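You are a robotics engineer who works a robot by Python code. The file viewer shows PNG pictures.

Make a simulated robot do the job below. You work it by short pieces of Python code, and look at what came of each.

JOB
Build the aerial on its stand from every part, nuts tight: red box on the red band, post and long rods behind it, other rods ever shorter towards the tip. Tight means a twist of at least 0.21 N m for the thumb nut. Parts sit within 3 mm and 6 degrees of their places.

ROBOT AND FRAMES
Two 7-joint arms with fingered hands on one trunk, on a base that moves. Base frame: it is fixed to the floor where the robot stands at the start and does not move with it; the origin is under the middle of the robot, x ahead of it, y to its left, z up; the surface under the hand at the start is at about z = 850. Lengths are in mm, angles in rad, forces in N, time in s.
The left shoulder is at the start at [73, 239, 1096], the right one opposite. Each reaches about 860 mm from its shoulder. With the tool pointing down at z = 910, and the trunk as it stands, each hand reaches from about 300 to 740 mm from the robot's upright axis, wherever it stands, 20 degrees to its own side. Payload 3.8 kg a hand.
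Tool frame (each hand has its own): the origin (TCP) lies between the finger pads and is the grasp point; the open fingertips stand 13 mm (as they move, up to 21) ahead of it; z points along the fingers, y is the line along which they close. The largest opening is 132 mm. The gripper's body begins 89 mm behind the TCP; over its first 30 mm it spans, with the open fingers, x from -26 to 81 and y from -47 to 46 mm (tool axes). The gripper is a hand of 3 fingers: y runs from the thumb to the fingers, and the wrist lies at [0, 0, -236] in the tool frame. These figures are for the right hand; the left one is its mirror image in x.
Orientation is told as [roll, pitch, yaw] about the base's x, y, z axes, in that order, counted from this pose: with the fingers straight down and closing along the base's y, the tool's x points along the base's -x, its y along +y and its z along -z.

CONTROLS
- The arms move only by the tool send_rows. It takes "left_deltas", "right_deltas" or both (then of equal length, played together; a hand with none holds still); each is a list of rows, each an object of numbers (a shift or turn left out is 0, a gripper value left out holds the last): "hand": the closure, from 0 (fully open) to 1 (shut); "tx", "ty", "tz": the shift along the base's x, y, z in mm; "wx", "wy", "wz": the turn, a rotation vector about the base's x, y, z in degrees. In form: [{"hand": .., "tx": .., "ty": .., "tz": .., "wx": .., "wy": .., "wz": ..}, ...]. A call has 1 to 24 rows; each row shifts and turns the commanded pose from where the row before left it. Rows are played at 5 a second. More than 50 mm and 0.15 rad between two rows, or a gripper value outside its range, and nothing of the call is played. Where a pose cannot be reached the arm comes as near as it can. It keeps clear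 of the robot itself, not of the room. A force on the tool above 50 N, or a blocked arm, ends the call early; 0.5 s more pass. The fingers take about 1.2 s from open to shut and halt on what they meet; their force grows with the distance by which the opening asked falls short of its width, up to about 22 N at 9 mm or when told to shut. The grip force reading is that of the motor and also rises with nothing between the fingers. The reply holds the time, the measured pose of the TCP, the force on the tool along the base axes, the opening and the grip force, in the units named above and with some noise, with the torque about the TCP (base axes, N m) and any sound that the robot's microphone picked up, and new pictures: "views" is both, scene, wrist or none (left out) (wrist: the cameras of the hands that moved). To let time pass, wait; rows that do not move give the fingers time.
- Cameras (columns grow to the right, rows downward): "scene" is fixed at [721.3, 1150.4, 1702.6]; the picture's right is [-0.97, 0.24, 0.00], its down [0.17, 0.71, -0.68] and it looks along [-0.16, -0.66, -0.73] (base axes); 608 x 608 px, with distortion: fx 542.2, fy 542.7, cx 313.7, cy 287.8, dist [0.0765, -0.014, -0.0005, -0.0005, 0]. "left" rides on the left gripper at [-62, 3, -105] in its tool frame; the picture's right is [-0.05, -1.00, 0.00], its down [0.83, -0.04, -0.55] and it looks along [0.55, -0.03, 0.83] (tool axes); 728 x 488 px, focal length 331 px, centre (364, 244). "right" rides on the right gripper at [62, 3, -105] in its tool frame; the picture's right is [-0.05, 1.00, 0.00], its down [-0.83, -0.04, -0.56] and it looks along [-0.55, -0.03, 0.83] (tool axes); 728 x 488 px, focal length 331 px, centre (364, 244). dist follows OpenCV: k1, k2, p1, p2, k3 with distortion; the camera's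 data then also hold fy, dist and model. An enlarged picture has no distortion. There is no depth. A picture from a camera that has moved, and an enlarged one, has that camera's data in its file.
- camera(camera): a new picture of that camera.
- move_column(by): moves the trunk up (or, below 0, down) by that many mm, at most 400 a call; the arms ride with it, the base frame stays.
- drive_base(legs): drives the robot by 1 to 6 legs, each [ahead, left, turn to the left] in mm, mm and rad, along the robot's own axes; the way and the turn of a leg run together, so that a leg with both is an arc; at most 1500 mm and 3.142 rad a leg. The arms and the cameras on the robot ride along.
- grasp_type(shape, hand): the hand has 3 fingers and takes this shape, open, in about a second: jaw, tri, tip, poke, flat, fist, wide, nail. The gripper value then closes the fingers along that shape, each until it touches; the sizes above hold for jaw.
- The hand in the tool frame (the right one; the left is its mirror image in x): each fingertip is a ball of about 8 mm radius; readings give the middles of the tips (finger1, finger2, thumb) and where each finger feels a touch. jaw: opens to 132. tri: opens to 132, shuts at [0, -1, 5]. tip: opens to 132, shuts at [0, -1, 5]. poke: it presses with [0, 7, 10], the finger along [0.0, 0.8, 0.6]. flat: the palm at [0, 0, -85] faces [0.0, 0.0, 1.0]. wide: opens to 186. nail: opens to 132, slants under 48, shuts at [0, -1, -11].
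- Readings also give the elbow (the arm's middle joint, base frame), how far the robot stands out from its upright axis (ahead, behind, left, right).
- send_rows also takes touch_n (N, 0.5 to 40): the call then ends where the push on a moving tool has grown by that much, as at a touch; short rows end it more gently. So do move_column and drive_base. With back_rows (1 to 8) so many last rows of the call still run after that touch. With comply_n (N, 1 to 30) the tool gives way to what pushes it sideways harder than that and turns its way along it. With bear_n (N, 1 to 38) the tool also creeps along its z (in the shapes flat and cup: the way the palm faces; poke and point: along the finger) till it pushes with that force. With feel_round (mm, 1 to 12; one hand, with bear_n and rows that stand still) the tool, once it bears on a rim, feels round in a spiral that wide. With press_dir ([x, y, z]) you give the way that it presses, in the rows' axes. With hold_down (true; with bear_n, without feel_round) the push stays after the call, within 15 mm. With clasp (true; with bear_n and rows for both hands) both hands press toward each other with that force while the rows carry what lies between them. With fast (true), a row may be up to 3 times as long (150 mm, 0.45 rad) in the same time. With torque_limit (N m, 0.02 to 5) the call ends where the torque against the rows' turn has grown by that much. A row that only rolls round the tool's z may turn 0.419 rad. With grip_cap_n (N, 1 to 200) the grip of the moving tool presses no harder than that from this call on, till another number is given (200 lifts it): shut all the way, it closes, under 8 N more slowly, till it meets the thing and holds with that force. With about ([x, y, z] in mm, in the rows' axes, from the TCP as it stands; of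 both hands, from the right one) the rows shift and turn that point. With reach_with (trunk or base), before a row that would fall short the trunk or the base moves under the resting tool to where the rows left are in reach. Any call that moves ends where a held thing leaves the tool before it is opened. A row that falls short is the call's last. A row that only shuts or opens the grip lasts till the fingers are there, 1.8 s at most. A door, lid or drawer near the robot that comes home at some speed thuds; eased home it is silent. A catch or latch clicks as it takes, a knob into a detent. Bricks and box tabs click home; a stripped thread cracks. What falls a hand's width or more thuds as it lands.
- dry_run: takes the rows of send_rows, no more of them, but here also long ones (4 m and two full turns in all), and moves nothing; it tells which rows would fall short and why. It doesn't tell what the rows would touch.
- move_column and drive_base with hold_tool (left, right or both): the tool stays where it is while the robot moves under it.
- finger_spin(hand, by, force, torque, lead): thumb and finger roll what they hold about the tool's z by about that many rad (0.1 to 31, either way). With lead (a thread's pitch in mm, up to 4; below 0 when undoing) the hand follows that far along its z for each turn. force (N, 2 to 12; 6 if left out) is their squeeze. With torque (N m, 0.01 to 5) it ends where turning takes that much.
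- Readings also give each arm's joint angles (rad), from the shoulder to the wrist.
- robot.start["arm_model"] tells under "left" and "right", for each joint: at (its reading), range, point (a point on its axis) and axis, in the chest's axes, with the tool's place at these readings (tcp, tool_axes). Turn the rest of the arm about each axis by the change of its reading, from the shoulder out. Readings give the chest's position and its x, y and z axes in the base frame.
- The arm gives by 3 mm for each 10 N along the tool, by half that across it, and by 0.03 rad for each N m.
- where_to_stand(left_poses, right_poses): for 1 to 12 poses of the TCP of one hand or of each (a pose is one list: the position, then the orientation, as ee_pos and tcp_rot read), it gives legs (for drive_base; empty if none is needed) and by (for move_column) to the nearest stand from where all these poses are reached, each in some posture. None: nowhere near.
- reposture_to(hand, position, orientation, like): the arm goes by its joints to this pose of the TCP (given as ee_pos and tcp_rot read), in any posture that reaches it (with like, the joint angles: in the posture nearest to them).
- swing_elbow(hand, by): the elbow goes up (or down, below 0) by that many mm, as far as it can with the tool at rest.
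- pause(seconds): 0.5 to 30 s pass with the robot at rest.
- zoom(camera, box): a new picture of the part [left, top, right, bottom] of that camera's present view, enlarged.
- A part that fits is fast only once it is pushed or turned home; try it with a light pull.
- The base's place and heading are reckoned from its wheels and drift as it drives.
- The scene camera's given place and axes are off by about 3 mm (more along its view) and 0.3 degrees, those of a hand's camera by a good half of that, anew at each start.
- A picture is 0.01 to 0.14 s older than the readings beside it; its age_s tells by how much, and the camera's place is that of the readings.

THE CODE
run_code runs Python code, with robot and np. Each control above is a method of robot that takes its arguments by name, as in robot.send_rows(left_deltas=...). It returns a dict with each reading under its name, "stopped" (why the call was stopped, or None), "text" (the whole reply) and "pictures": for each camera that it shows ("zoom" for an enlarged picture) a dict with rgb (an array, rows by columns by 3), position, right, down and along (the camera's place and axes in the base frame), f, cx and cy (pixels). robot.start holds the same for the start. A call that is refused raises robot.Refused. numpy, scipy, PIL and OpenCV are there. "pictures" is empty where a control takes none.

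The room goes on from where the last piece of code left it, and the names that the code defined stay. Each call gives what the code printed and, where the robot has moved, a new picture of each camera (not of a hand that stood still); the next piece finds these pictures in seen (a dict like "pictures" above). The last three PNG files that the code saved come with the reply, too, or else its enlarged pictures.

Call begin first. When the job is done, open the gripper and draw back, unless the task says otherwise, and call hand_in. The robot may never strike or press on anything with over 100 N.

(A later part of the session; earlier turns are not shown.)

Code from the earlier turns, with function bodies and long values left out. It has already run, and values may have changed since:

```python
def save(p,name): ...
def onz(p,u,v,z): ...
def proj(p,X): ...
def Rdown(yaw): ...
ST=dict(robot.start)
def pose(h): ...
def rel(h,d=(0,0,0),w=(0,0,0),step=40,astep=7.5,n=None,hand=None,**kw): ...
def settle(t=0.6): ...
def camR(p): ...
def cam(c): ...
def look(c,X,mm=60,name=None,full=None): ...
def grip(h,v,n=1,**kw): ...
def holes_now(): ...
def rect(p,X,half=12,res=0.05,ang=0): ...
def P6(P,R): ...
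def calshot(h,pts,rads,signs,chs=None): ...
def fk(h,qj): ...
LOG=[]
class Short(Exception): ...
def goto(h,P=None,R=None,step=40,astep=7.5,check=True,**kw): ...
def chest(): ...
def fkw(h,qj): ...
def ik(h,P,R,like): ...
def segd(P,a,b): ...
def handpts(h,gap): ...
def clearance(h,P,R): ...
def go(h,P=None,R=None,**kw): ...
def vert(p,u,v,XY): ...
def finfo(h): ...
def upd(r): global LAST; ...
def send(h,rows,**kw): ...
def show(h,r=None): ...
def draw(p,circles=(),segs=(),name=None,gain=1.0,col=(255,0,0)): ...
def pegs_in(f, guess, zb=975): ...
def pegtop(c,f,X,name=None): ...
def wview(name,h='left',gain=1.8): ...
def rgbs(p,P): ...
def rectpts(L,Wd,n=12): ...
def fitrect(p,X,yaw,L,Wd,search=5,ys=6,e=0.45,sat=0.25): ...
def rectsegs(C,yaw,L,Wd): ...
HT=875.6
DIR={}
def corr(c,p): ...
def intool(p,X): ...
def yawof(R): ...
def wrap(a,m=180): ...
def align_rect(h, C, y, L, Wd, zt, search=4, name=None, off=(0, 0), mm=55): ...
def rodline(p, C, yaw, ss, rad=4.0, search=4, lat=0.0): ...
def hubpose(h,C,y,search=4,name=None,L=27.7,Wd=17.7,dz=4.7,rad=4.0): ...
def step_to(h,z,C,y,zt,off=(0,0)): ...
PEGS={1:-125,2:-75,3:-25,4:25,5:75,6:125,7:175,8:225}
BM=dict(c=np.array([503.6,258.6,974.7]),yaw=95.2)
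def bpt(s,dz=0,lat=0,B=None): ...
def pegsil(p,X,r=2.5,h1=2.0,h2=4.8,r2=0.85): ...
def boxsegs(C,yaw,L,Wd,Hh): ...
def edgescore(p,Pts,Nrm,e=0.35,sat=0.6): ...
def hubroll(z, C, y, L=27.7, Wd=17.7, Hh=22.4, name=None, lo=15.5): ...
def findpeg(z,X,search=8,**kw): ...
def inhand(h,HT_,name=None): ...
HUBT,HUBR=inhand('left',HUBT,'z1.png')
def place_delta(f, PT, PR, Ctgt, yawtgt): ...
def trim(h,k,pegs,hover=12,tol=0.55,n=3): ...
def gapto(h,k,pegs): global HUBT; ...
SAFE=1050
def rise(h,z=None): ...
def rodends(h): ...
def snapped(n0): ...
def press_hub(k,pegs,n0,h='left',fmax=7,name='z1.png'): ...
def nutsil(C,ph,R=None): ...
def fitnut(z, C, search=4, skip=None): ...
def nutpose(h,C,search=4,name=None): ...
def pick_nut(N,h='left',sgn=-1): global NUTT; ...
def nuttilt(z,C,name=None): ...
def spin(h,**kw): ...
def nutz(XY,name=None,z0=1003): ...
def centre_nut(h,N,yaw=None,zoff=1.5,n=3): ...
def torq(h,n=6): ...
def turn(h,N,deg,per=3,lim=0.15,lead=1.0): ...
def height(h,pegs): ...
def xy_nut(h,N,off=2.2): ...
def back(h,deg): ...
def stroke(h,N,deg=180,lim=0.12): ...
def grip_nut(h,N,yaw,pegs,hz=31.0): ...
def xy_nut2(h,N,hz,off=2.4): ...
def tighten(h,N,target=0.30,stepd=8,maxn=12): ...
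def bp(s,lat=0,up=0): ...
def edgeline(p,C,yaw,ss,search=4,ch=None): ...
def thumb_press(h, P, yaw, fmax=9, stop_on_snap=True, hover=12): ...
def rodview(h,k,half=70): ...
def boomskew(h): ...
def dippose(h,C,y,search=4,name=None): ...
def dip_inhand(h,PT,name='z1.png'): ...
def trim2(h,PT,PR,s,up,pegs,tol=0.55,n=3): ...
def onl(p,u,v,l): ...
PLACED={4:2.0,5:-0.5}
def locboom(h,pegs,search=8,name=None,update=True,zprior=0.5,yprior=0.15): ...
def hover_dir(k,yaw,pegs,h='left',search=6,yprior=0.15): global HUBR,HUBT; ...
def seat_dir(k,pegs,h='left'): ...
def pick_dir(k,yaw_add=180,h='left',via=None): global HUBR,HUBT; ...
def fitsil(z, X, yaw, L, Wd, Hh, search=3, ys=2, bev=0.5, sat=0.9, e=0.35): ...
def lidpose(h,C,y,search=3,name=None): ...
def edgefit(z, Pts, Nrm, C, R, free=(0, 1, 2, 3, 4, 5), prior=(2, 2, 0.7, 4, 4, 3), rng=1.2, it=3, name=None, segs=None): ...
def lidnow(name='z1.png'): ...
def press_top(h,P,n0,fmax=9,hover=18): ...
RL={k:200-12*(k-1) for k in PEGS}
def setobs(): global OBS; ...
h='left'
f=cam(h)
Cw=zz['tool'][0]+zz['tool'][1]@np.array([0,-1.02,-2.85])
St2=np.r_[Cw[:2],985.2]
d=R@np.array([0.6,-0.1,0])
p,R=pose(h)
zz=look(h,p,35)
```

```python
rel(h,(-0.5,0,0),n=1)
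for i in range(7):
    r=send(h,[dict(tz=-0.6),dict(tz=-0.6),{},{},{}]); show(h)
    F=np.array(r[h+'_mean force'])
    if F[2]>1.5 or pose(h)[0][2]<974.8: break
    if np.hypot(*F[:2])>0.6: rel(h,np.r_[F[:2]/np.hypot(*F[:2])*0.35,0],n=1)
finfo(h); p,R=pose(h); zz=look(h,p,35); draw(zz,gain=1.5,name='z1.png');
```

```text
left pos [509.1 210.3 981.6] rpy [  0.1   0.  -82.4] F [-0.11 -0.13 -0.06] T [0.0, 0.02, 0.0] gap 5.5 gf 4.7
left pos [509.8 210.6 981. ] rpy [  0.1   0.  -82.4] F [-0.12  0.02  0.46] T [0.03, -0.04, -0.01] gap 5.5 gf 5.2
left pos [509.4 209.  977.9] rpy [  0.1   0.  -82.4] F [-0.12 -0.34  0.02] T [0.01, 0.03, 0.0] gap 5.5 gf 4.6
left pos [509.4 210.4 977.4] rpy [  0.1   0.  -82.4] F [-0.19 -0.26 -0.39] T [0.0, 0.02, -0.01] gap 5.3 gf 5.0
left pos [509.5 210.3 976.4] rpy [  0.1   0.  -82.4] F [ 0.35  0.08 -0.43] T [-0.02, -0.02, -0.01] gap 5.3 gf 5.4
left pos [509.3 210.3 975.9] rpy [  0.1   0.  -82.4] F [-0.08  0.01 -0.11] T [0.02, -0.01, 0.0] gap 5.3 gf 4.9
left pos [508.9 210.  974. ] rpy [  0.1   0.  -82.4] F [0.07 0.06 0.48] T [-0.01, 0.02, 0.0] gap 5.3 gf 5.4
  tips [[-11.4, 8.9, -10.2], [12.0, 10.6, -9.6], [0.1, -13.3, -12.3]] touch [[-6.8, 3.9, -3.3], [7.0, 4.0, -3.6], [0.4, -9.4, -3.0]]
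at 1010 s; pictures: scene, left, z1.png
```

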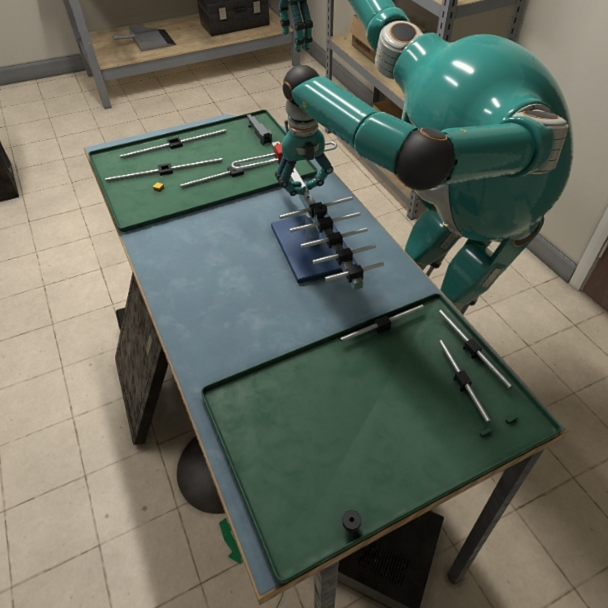

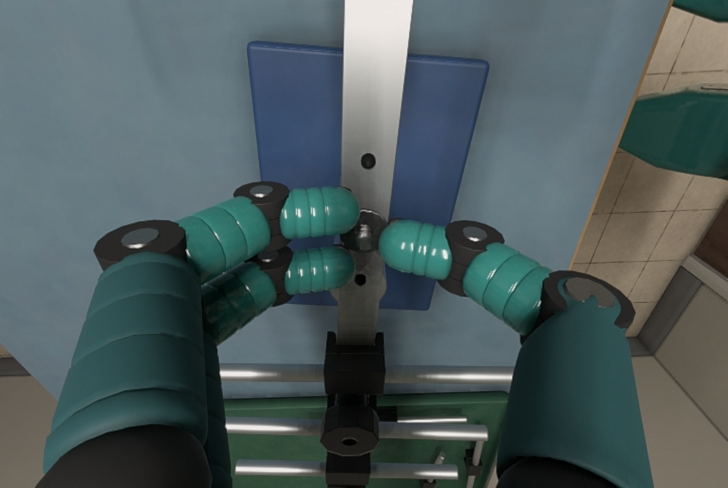

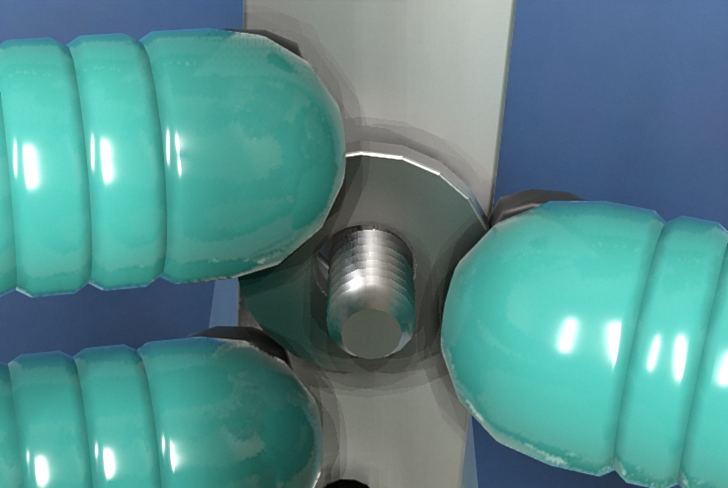

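```python
grip(h,0.78,3); settle(); show(h)
rel(h,(0,0,30),step=6); settle()
zz=look(h,bp(-50,0,3),45); draw(zz,gain=1.3,name='z1.png')
rise(h,1055); upd(robot.grasp_type(shape='jaw',hand='left')); send(h,[dict(hand=0.79)],grip_cap_n=200); settle(); show(h); print(snapped(len(LOG)-8))
```

```text
left pos [508.9 210.  974.1] rpy [  0.1   0.  -82.4] F [-0.12 -0.16 -0.02] T [-0.01, -0.01, 0.0] gap 28.1 gf 0.1
left pos [ 509.6  209.2 1054.9] rpy [  0.1   0.  -82.4] F [ 0.06  0.08 -0.12] T [0.01, -0.03, 0.01] gap 28.4 gf 0.1
False
at 1019 s; pictures: scene, left, z1.png
```

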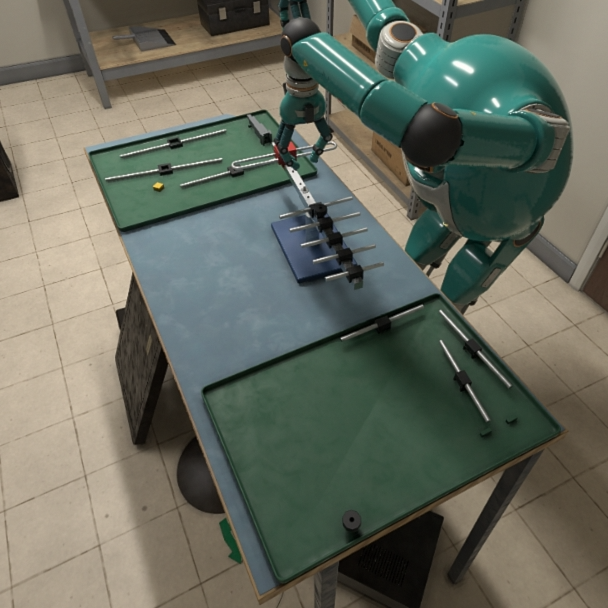

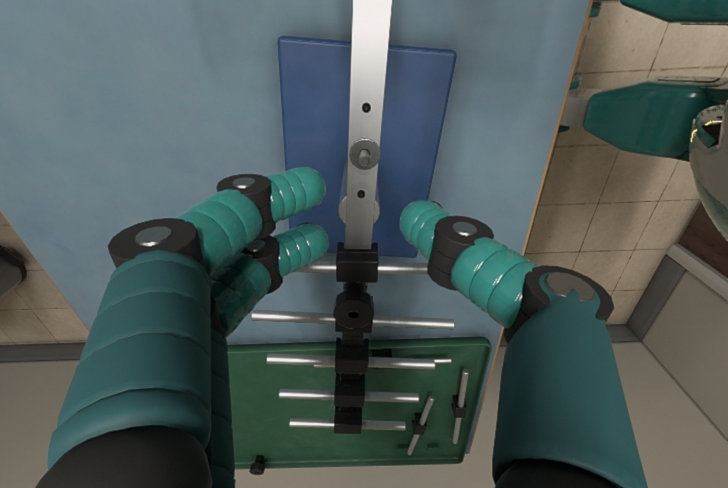

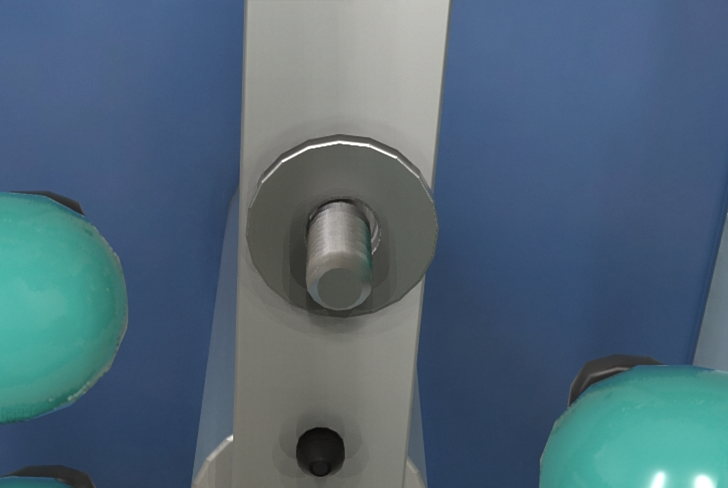

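```python
print(SAFE,HT,PEGS,RL)
pick_dir(3,yaw_add=180)
```

```text
1050 875.6 {1: -125, 2: -75, 3: -25, 4: 25, 5: 75, 6: 125, 7: 175, 8: 225} {1: 200, 2: 188, 3: 176, 4: 164, 5: 152, 6: 140, 7: 128, 8: 116}
hub [326.23 681.76 875.6 ] 94.2 93.86 score 0.78 rod off -0.05 0.02 15 in tool [ 5.37 -2.06 53.43] dyaw 0.44
hub [325.93 682.86 875.6 ] 94.2 93.92 score 0.76 rod off -0.09 0.02 15 in tool [ 0.19  1.38 22.9 ] dyaw 0.47
hub [326.63 683.16 875.6 ] 94.2 93.91 score 0.75 rod off -0.01 0.02 15 in tool [-0.05 -0.53  0.94] dyaw -0.03
hub [325.73 683.56 875.6 ] 94.2 93.85 score 0.69 rod off -0.05 0.03 15 in tool [-0.45  0.47  1.85] dyaw -0.06
left pos [324.8 684.6 876.9] rpy [  0.2   0.1 -86.1] F [ 0.32 -0.26 -0.28] T [-0.01, -0.01, -0.01] gap 15.2 gf 22.0
  tips [[-12.5, 14.7, 4.5], [11.5, 13.6, 4.6], [-0.6, -14.5, 3.3]] touch [[-11.1, 7.9, 4.9], [12.0, 9.1, 5.9], [-0.7, -9.4, 2.7]]
hub [325.23 684.96 875.6 ] 93.2 93.08 score 0.77 rod off 0.46 0.02 15 in tool [1.05 0.02 1.75] dyaw -0.82
hub [326.93 684.23 914.68] -87.0 -86.94 score 0.76 rod off -0.45 0.01 15 in tool [1.05 0.02 1.75] dyaw -0.83
roll -1.4 0.5
at 1036 s; pictures: scene, left, z1.png
```

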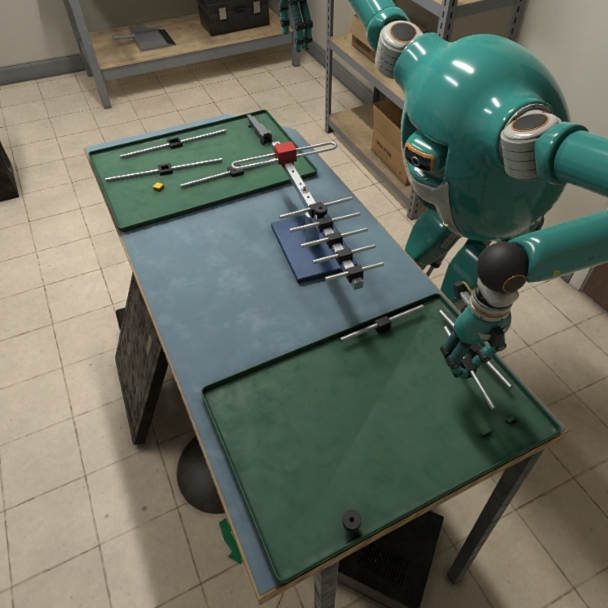

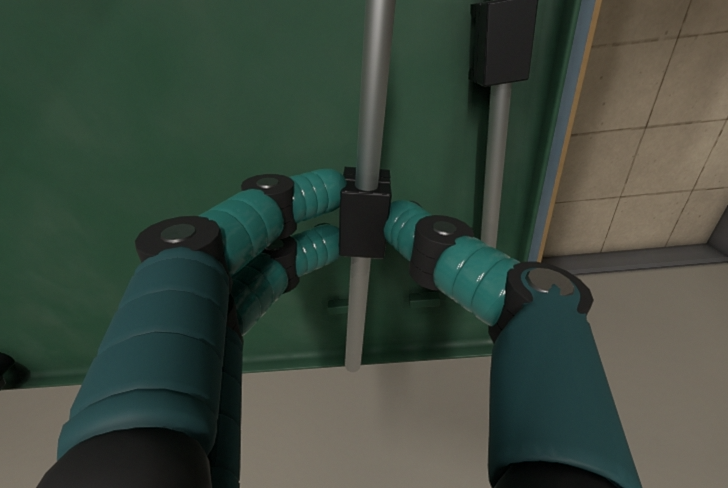

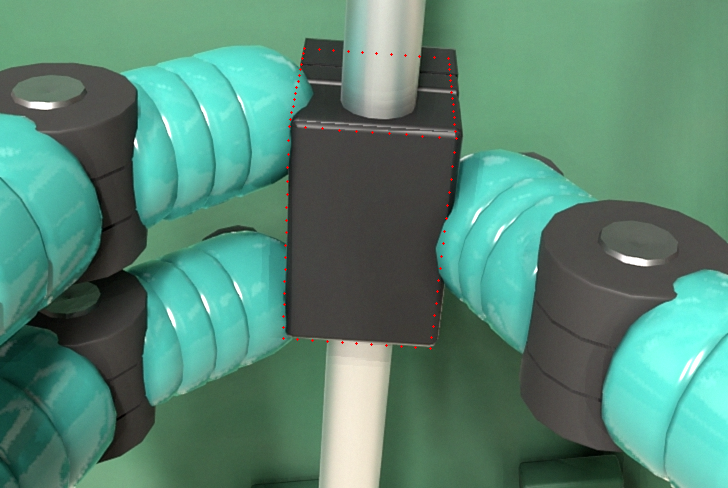

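```python
hover_dir(3,BM['yaw']+90,[0,1,2,3,4,5,6],yprior=0.4)
```

```text
[2.227, 0.805, -1.189, 1.644, 1.906, -1.773, -0.281]
hub [ 504.78  232.14 1052.55] -171.9 -172.98 score 0.75 rod off -0.22 0.03 15 in tool [ 0.85 -0.    1.75] dyaw -0.73
roll -2.8 0.87
boom [1, 2, 4] [502.37 258.03 974.01  97.42] max res/sigma 0.3
[  0.81   1.18 -52.05] [-2.78 -0.35  0.39]
left pos [ 503.7  235.5 1003.1] rpy [   2.5   -0.1 -171.8] F [ 0.2  -0.17 -0.15] T [0.03, 0.03, -0.02] gap 15.3 gf 21.9
at 1046 s; pictures: scene, left, z1.png, z2.png
```

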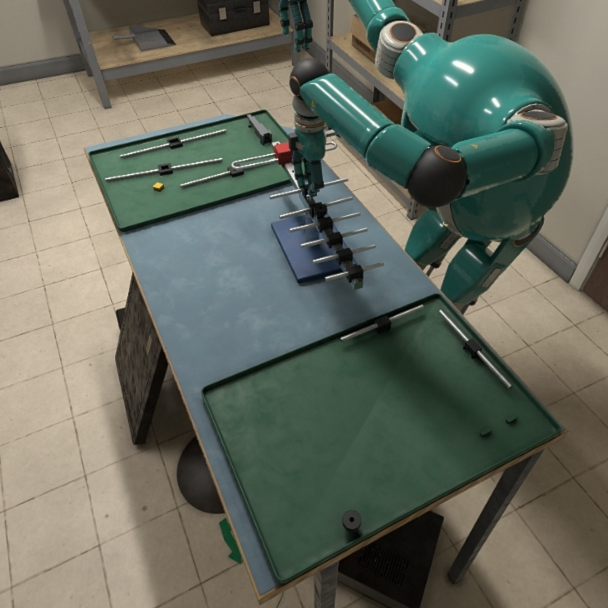

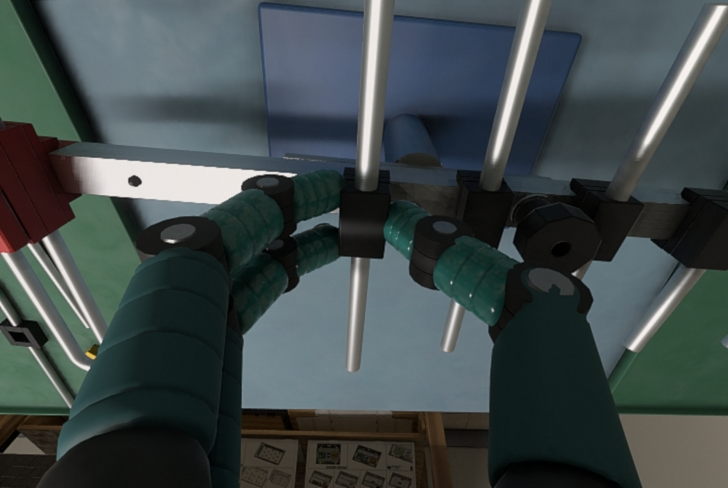

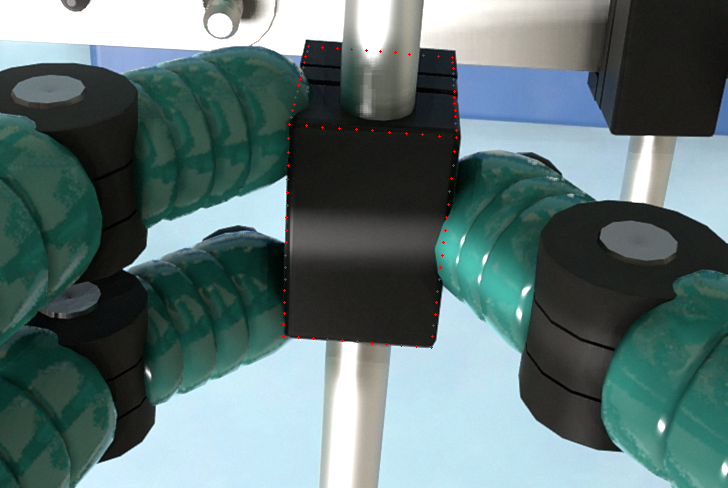

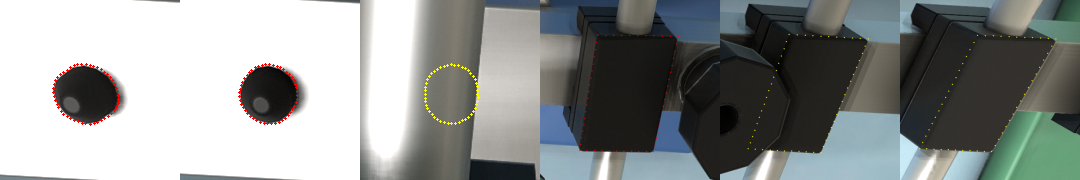

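```python
n0=seat_dir(3,[1,4]); print(press_hub(3,[1,2,4],n0))
for t in LOG[n0:]:
    for l in t.split('\n'):
        if 'sound' in l.lower() or 'snap' in l.lower(): print(l[:200])
```

```text
boom [1] [502.29 258.24 973.7   97.42] max res/sigma 0.0
trim [ 0.86 -1.48 -0.92] [-0.24 -0.4  -0.04]
boom [1] [502.19 258.59 973.7   97.42] max res/sigma 0.0
trim [-0.22 -0.1  -0.57] [-0.21 -0.59 -0.05]
STOPPED: stopped in row 17 (left hand): the force on the tool changed by as much as was asked; the commanded pose now l
left pos [505.4 235.4 988. ] rpy [   2.3   -0.2 -171.8] F [2.  0.9 0.5] T [0.04, 0.03, 0.03] gap 15.3 gf 21.9
  tips [[-12.5, 14.7, 4.5], [11.7, 13.8, 3.8], [-0.6, -14.5, 3.3]] touch [[-10.4, 8.2, 4.7], [12.2, 9.0, 4.1], [0.6, -10.2, 4.3]]
went -14.3 expected -12.6 snap False
left pos [505.2 235.3 988.1] rpy [   2.5   -0.2 -171.8] F [ 0.   -0.15  0.42] T [0.0, 0.01, 0.0] gap 23.8 gf 0.2
boom [1] [501.39 258.33 973.7   97.42] max res/sigma 0.0
hub [504.51 233.74 988.2 ] 188.3 187.73 score 0.91 rod off 0.14 0.04 15 in tool [-0.04 -1.16 24.75] dyaw -0.39
on boom [0.21 0.07 0.  ] 0.31575826058706014
  > heard : snap
STOPPED: stopped in row 7 (left hand): the force on the tool changed by as much as was asked; the commanded pose now li
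left pos [ 504.6  233.  1002.4] rpy [   2.5   -0.2 -171.8] F [1.4 0.1 0.6] T [-0.05, -0.03, 0.02] gap 0.1 gf 22.1
snapped True
True
heard: snap
at 1062 s; pictures: scene, left, z1.png
```

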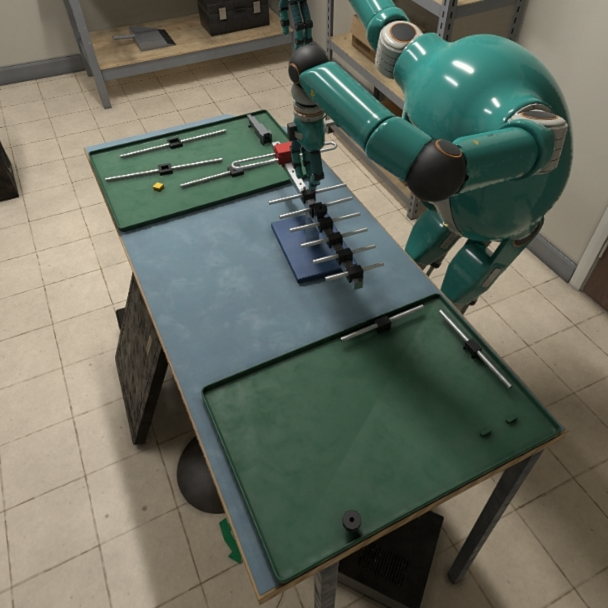

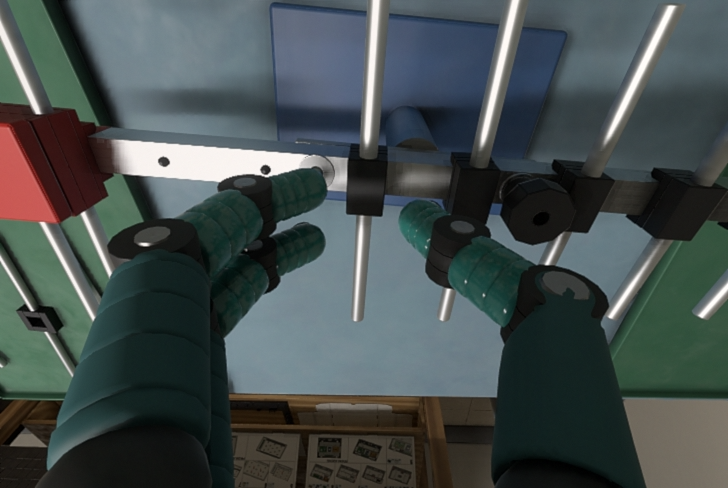

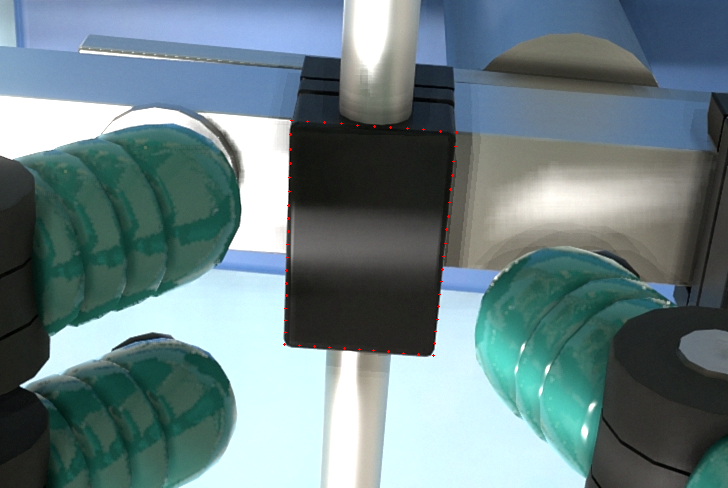

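```python
PLACED[3]=0.3
rise(h,1055); send(h,[dict(hand=0.88)])
C2,y2=DIR[2]; u=np.array([np.cos(np.radians(13)),np.sin(np.radians(13)),0]); G=C2-68*u+[0,3,0]
go(h,np.r_[G[:2],1055],Rdown(193),step=30); print(clearance(h,np.r_[G[:2],876],Rdown(193)))
go(h,np.r_[G[:2],925],step=20); settle(); show(h); finfo(h); print(ST[h+'_joint angles'])
C2,y2,z,s=hubpose(h,C2,13,8,'z1.png')
```

```text
16.53247060635055
left pos [356.  506.7 925.2] rpy [   0.     0.1 -167.4] F [-0.01  0.59 -0.4 ] T [0.0, 0.01, -0.01] gap 17.8 gf 0.1
  tips [[-12.7, 15.5, 4.6], [12.4, 16.0, 5.4], [0.1, -16.7, 4.2]] touch None
[1.628, 1.794, -1.093, 2.269, 1.81, -1.477, -0.691]
hub [424.97 526.13 875.6 ] 13.0 13.35 score 0.64 rod off 0.43 0.02 16 in tool [71.19 -4.97 49.52] dyaw 0.81
at 1069 s; pictures: scene, left, z1.png
```

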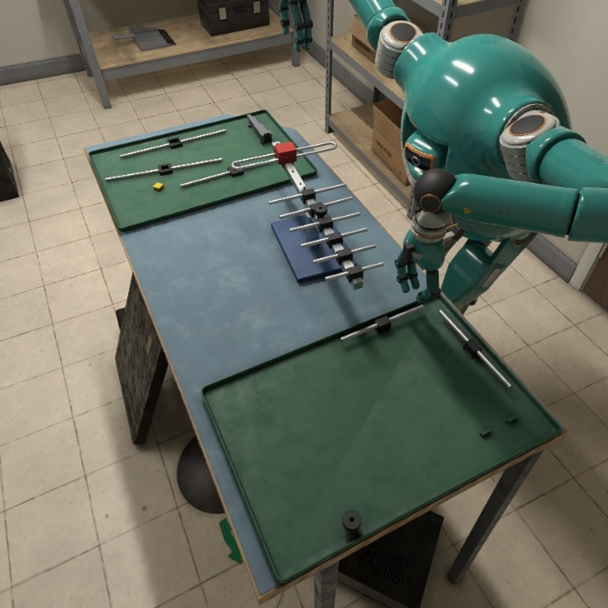

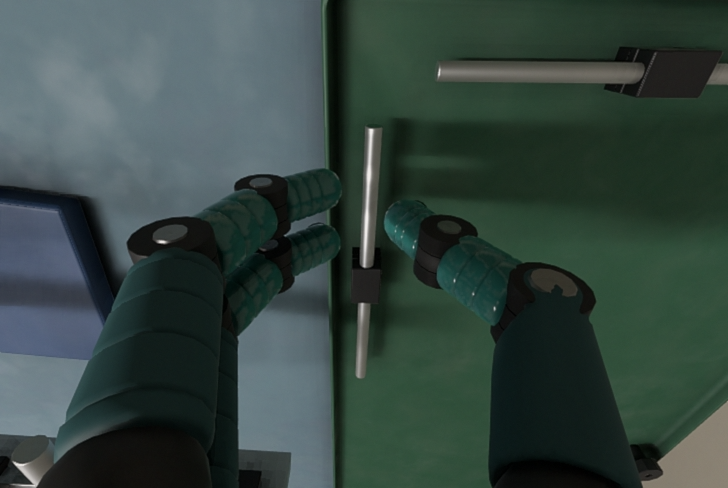

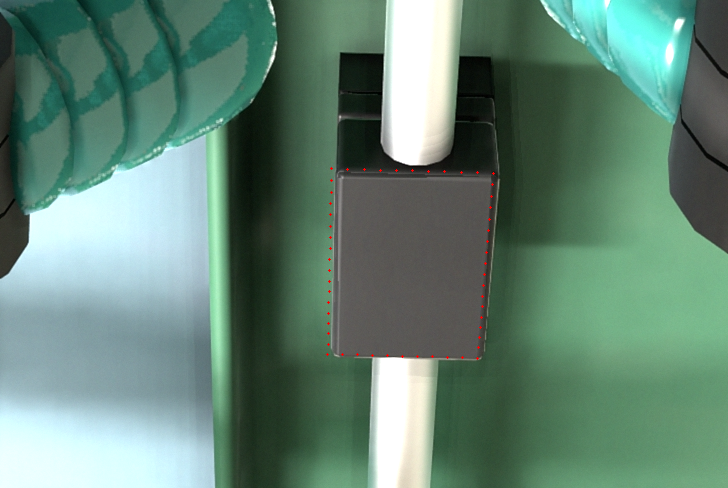

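```python
f=cam(h); e=onz(f,374,128,871); rim=onz(f,327,170,865); print(e,intool(f,e) if 'tool' in f else '',intool(f,rim))
u=np.array([np.cos(np.radians(y2)),np.sin(np.radians(y2)),0]); v=np.array([-u[1],u[0],0])
print('end from hub',(e-C2)@u,(e-C2)@v,'rim',(rim-C2)@v)
G=C2-68*u+1.5*v
send(h,[dict(hand=0.9)]); print(ST[h+'_finger_gap'])
goto(h,np.r_[G[:2],895],Rdown(y2+180),step=10); settle()
f=cam(h); zr=look(h,G-[0,0,4.7],70,full=f); draw(zr,segs=[(C2-[0,0,4.7]-94*u,C2-[0,0,4.7])],name='z1.png',gain=1.5); show(h); print(intool(zr,C2-[0,0,4.7]-68*u))
```

```text
[333.69 505.15 871.  ] [-22.48  -4.3   54.01] [ 1.61 18.42 60.05]
end from hub -93.66480610266883 0.6539519394728935 rim -22.408362922126177
14.7
left pos [357.6 511.6 895.4] rpy [   0.     0.1 -166.5] F [-0.07 -0.06  0.04] T [0.03, 0.0, 0.02] gap 14.0 gf 0.1
[ 0.43  1.29 24.5 ]
at 1072 s; pictures: scene, left, z1.png
```

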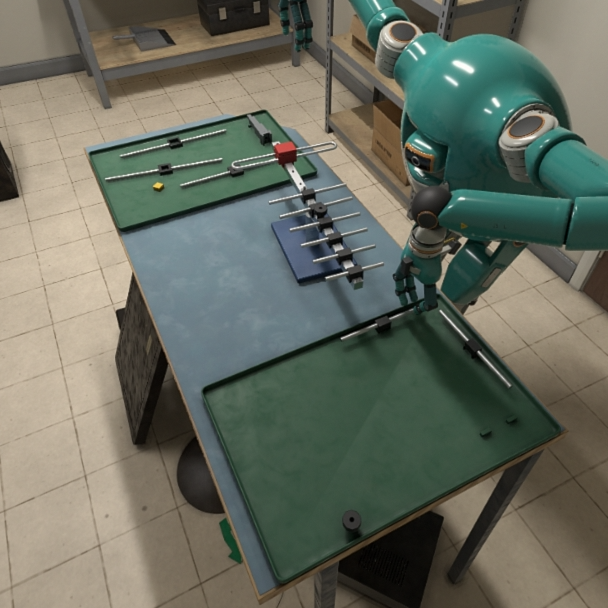

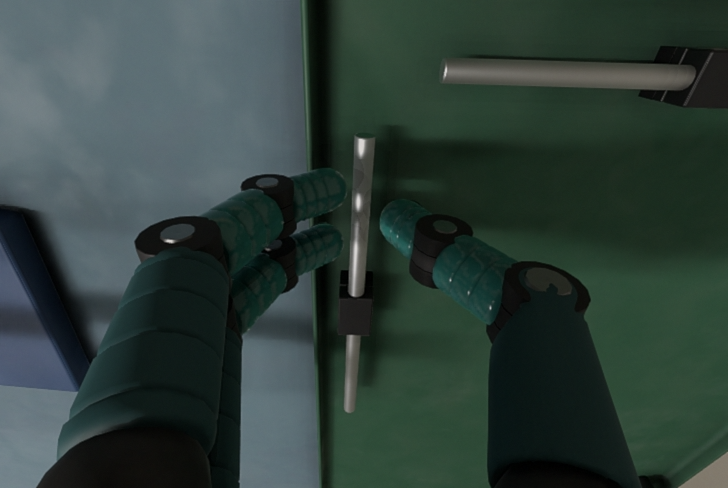

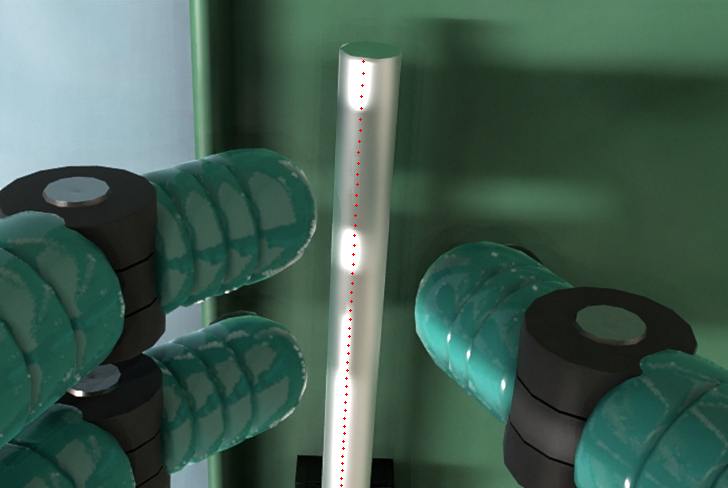

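```python
r=rel(h,(0,0,874.6-pose(h)[0][2]),step=2,touch_n=2); settle(); show(h)
if not r['stopped']:
    grip(h,1.0,2); settle(); show(h); finfo(h)
    rel(h,(0,0,10),step=3); settle(); show(h)
    f=cam(h); save(f,'z1.png')
    rel(h,95*v+25*u,step=12); settle(); show(h)
    zr=look(h,pose(h)[0]+50*u-[0,0,5],120); save(zr,'z2.png')
```

```text
left pos [358.5 511.8 876.6] rpy [   0.     0.1 -166.5] F [-0.04  0.26  0.9 ] T [-0.01, -0.01, 0.02] gap 14.0 gf 0.0
left pos [358.5 511.7 876.3] rpy [   0.     0.1 -166.5] F [-0.18 -0.09  0.06] T [-0.02, -0.01, 0.0] gap 6.2 gf 22.1
  tips [[-12.0, 8.6, 4.0], [11.4, 9.3, 4.1], [-0.1, -10.7, 3.5]] touch [[-11.5, 4.7, 1.4], [11.6, 3.8, 3.1], [0.2, -4.3, 2.5]]
left pos [358.4 511.1 884.7] rpy [   0.     0.1 -166.5] F [ 0.01 -0.03 -0.14] T [0.0, 0.03, 0.04] gap 6.2 gf 22.1
left pos [360.1 610.  884.6] rpy [   0.     0.1 -166.5] F [-0.03  0.11 -0.19] T [0.02, 0.01, 0.04] gap 5.2 gf 21.6
at 1081 s; pictures: scene, left, z1.png, z2.png
```

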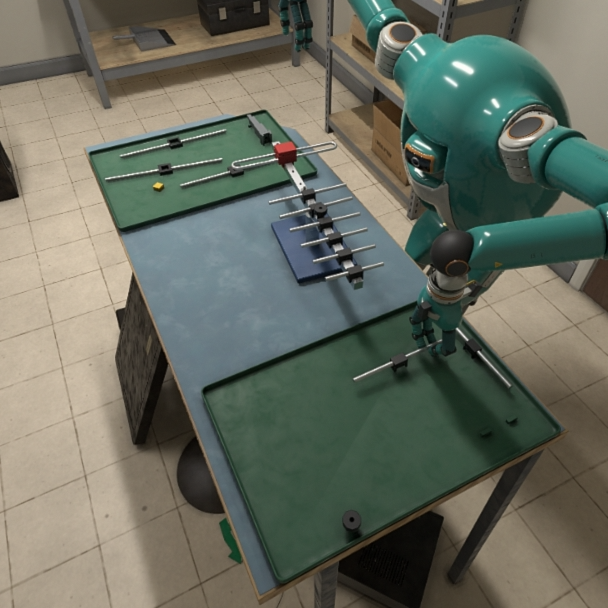

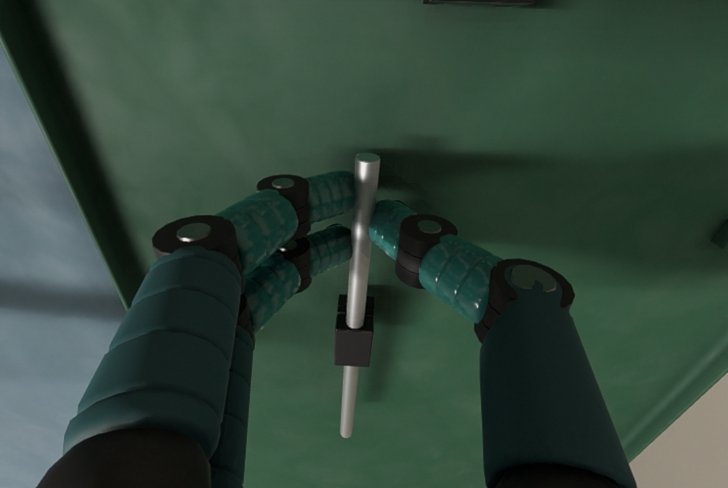

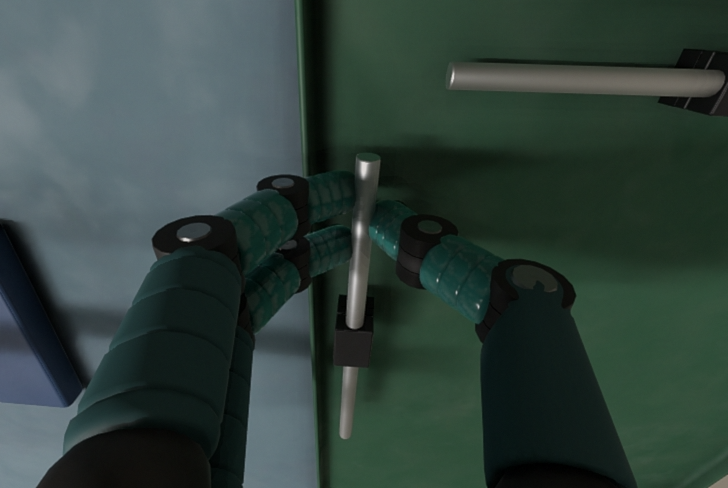

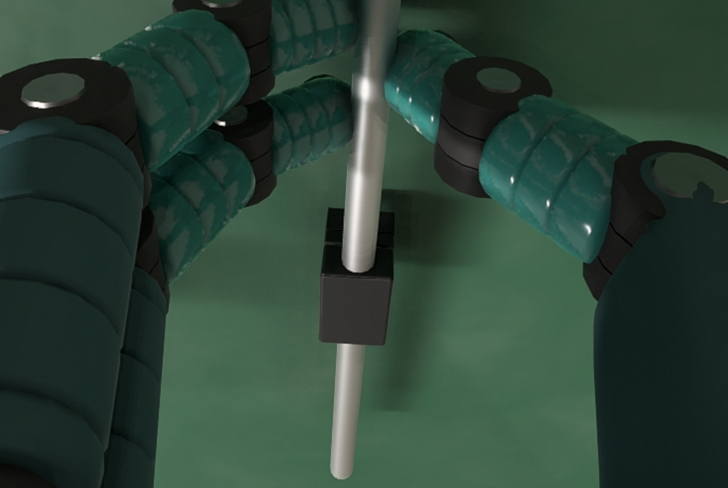

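```python
r=rel(h,(0,0,-10),step=1,touch_n=1.5); show(h)
grip(h,0.85,2); settle(); p,R=pose(h)
rel(h,(0,0,45),step=8); settle()
Cn=np.r_[(p+68*u)[:2],875.6]
Cn,yn,z,s=hubpose(h,Cn,y2,5,'z2.png'); DIR[2]=(Cn,yn)
if s>0.6: pick_dir(2,yaw_add=180)
```

```text
left pos [360.6 610.9 874.9] rpy [   0.     0.1 -166.5] F [ 0.2 -0.2  0.4] T [0.0, 0.0, 0.02] gap 5.2 gf 22.1
hub [427.66 625.2  875.6 ] 13.3 13.08 score 0.63 rod off 0.37 0.03 16 in tool [67.3   1.05 44.35] dyaw -0.58
hub [427.06 626.1  875.6 ] 13.4 13.01 score 0.67 rod off -0.49 0.03 15 in tool [-0.98 -1.65 53.8 ] dyaw -0.01
hub [427.76 623.7  875.6 ] 13.3 13.31 score 0.77 rod off -0.0 0.2 15 in tool [ 0.81  0.43 21.38] dyaw 0.33
hub [426.46 624.5  875.6 ] 13.6 13.04 score 0.68 rod off -0.02 0.02 15 in tool [-0.71  0.27  1.69] dyaw -0.51
hub [426.76 625.3  875.6 ] 13.3 13.07 score 0.68 rod off -0.02 0.02 15 in tool [ 0.23 -0.58  2.4 ] dyaw -0.03
hub [427.26 626.3  875.6 ] 13.1 13.07 score 0.67 rod off -0.0 0.0 15 in tool [ 0.71 -0.57  1.65] dyaw -0.06
left pos [425.4 625.7 877.1] rpy [   0.2   -0.1 -166.8] F [ 0.26 -0.2  -0.02] T [-0.02, -0.02, -0.02] gap 14.5 gf 22.5
  tips [[-11.4, 14.4, 4.7], [12.2, 14.2, 4.9], [0.1, -16.5, 3.5]] touch [[-12.1, 7.7, 5.4], [12.1, 7.8, 5.1], [0.4, -10.1, 3.2]]
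hub [427.76 626.1  875.6 ] 12.5 13.3 score 0.65 rod off 0.55 0.03 15 in tool [ 1.14 -0.21  1.6 ] dyaw 0.17
hub [426.99 625.6  914.65] -167.0 -166.82 score 0.7 rod off -0.07 0.04 15 in tool [ 1.16 -0.72  1.6 ] dyaw 0.18
roll -2.8 0.72
at 1104 s; pictures: scene, left, z2.png, z1.png
```

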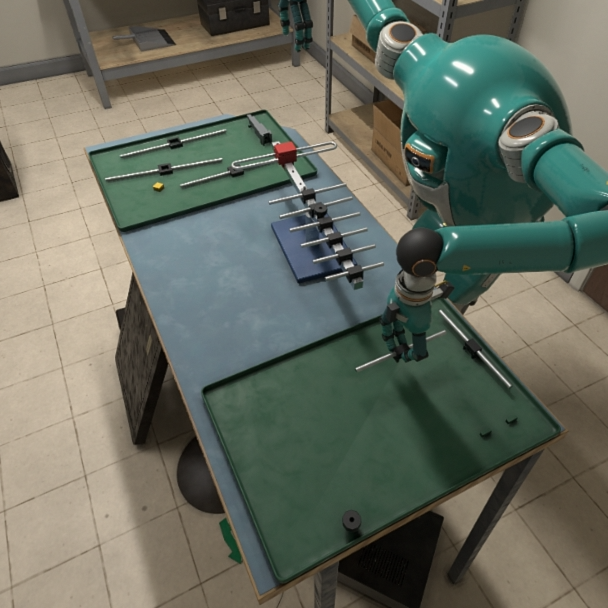

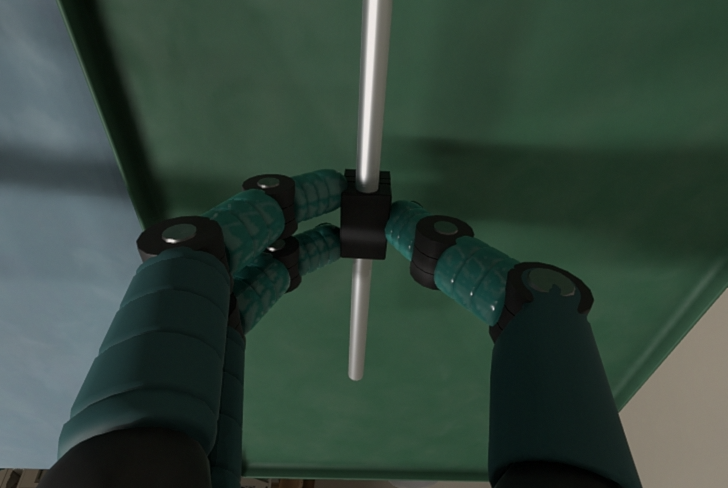

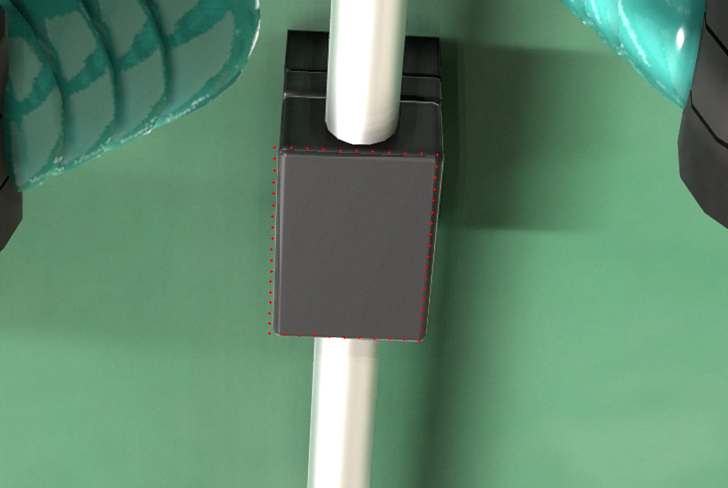

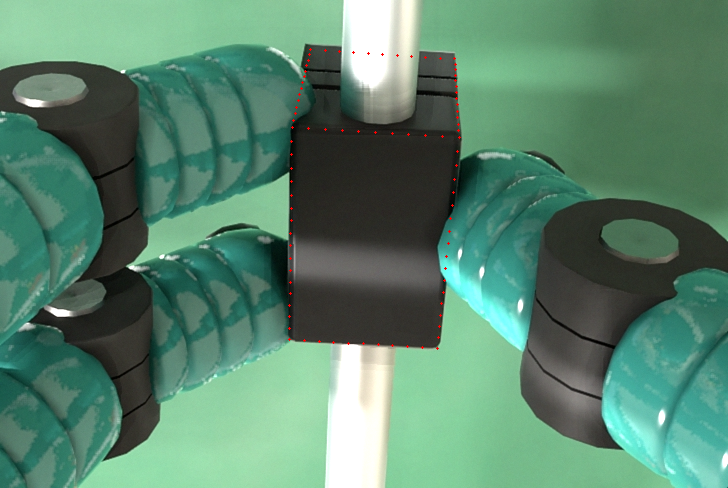

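```python
print([j['range'] for j in robot.start['arm_model']['left']['joints']] if 'joints' in robot.start['arm_model']['left'] else robot.start['arm_model']['left'].keys())
rise(h,1055); go(h,np.r_[bp(60)[:2]+[15,0],1060],Rdown(280),step=30)
hover_dir(2,BM['yaw']+270,[0,1,2,3,4],yprior=0.4)
```

```text
dict_keys(['at', 'range', 'point', 'axis', 'slides', 'tcp', 'tool_axes'])
[2.391, 0.707, -1.389, 1.541, 2.023, -1.63, 2.831]
rod line poor 0.57
hub [ 509.37  183.29 1052.96] 8.0 8.02 score 0.83 rod off -0.37 0.57 15 in tool [ 1.43 -0.48  1.59] dyaw 0.9
roll -3.8 0.72
boom [0, 1, 4] [503.16 258.95 973.68  97.27] max res/sigma 0.6
[  3.3    1.14 -52.75] [ 3.77  0.51 -0.75]
left pos [ 514.   186.7 1003. ] rpy [ 3.5 -0.3  6.4] F [ 0.12 -0.36 -0.41] T [-0.02, 0.01, -0.02] gap 13.9 gf 22.0
at 1115 s; pictures: scene, left, z1.png, z2.png
```

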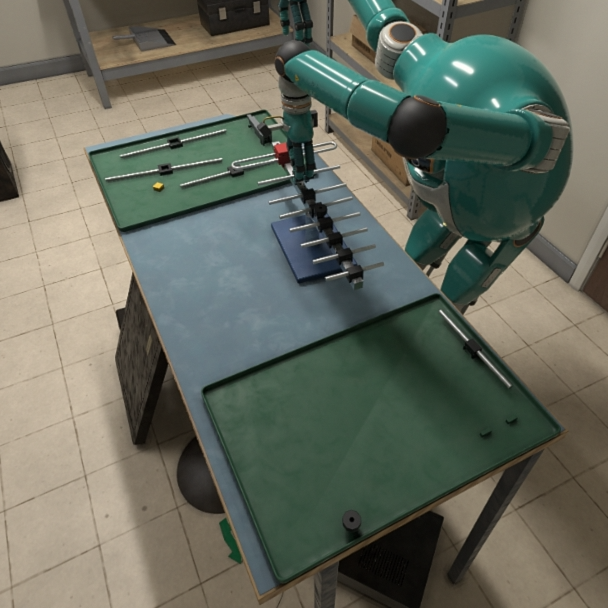

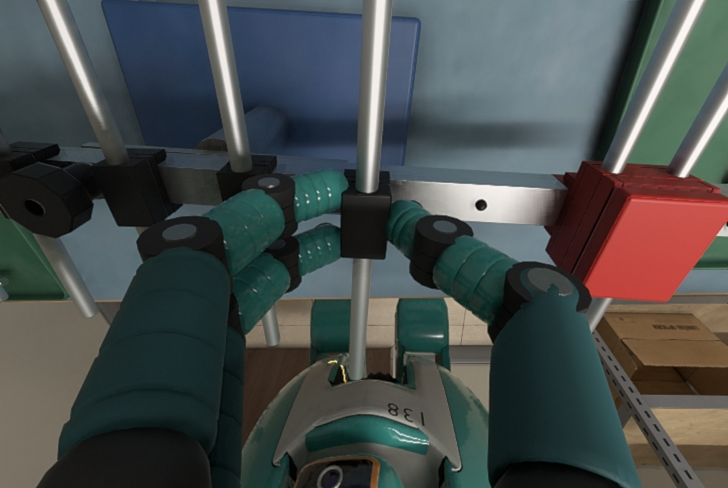

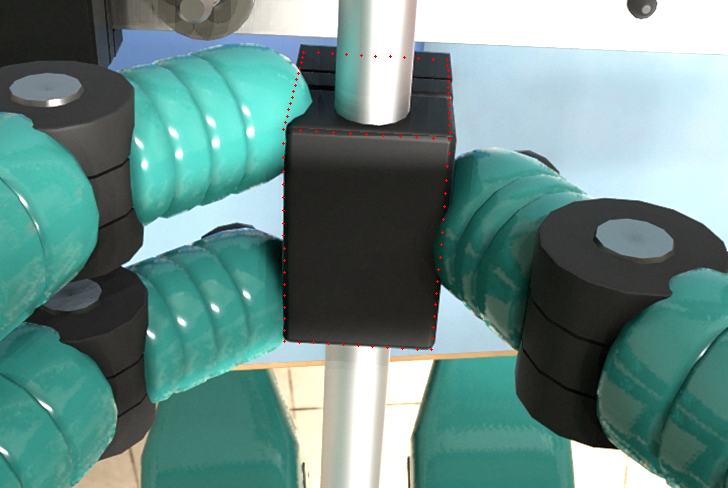

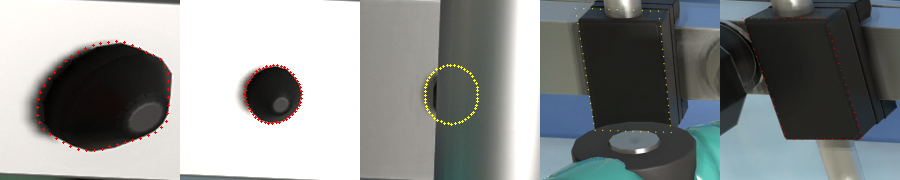

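```python
HUBT,HUBR=inhand(h,HUBT,'z1.png')
```

```text
hub [ 512.99  185.11 1001.61] 8.2 6.37 score 0.85 rod off 0.04 0.03 15 in tool [ 1.34 -0.59  1.59] dyaw -0.02
roll 1.2 0.69
at 1115 s; pictures: z1.png
```

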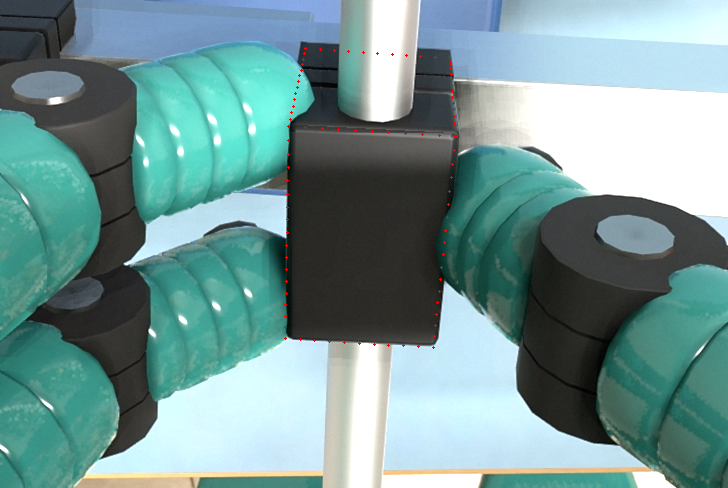

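```python
n0=seat_dir(2,[1,4]); print(press_hub(2,[1,3,4],n0))
```

```text
boom [1] [503.45 259.35 973.7   97.27] max res/sigma 0.0
trim [-0.07 -0.1  -1.42] [-1.19 -0.14  0.9 ]
boom [1] [503.38 259.35 973.7   97.27] max res/sigma 0.0
trim [ 0.12  0.18 -0.95] [-0.24 -0.31 -0.05]
STOPPED: stopped in row 16 (left hand): the force on the tool changed by as much as was asked; the commanded pose now l
left pos [513.6 184.9 989. ] rpy [2.5 0.1 7.3] F [-0.8 -0.4  0. ] T [-0.01, 0.01, 0.0] gap 13.9 gf 21.8
  tips [[-11.4, 14.4, 4.7], [12.2, 14.2, 4.9], [0.9, -15.5, 4.3]] touch [[-12.3, 8.6, 5.5], [11.9, 7.7, 5.7], [0.0, -10.4, 3.9]]
went -13.9 expected -12.9 snap False
left pos [514.1 184.3 989. ] rpy [2.5 0.1 7.3] F [-0.31 -0.08  0.73] T [-0.01, 0.0, 0.02] gap 23.6 gf 0.0
boom [1] [503.36 258.89 973.7   97.27] max res/sigma 0.0
hub [512.95 184.2  988.2 ] 187.3 187.23 score 0.86 rod off -0.08 0.04 15 in tool [ 1.33 -1.42 26.04] dyaw -0.06
on boom [-0.31 -0.06  0.  ] -0.033756069097833574
  > heard : snap
STOPPED: stopped in row 7 (left hand): the force on the tool changed by as much as was asked; the commanded pose now li
left pos [ 512.8  184.1 1002. ] rpy [2.6 0.1 7.3] F [0.  0.1 0.4] T [0.01, -0.03, 0.01] gap 0.0 gf 21.8
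snapped True
True
at 1132 s; pictures: scene, left, z1.png
```

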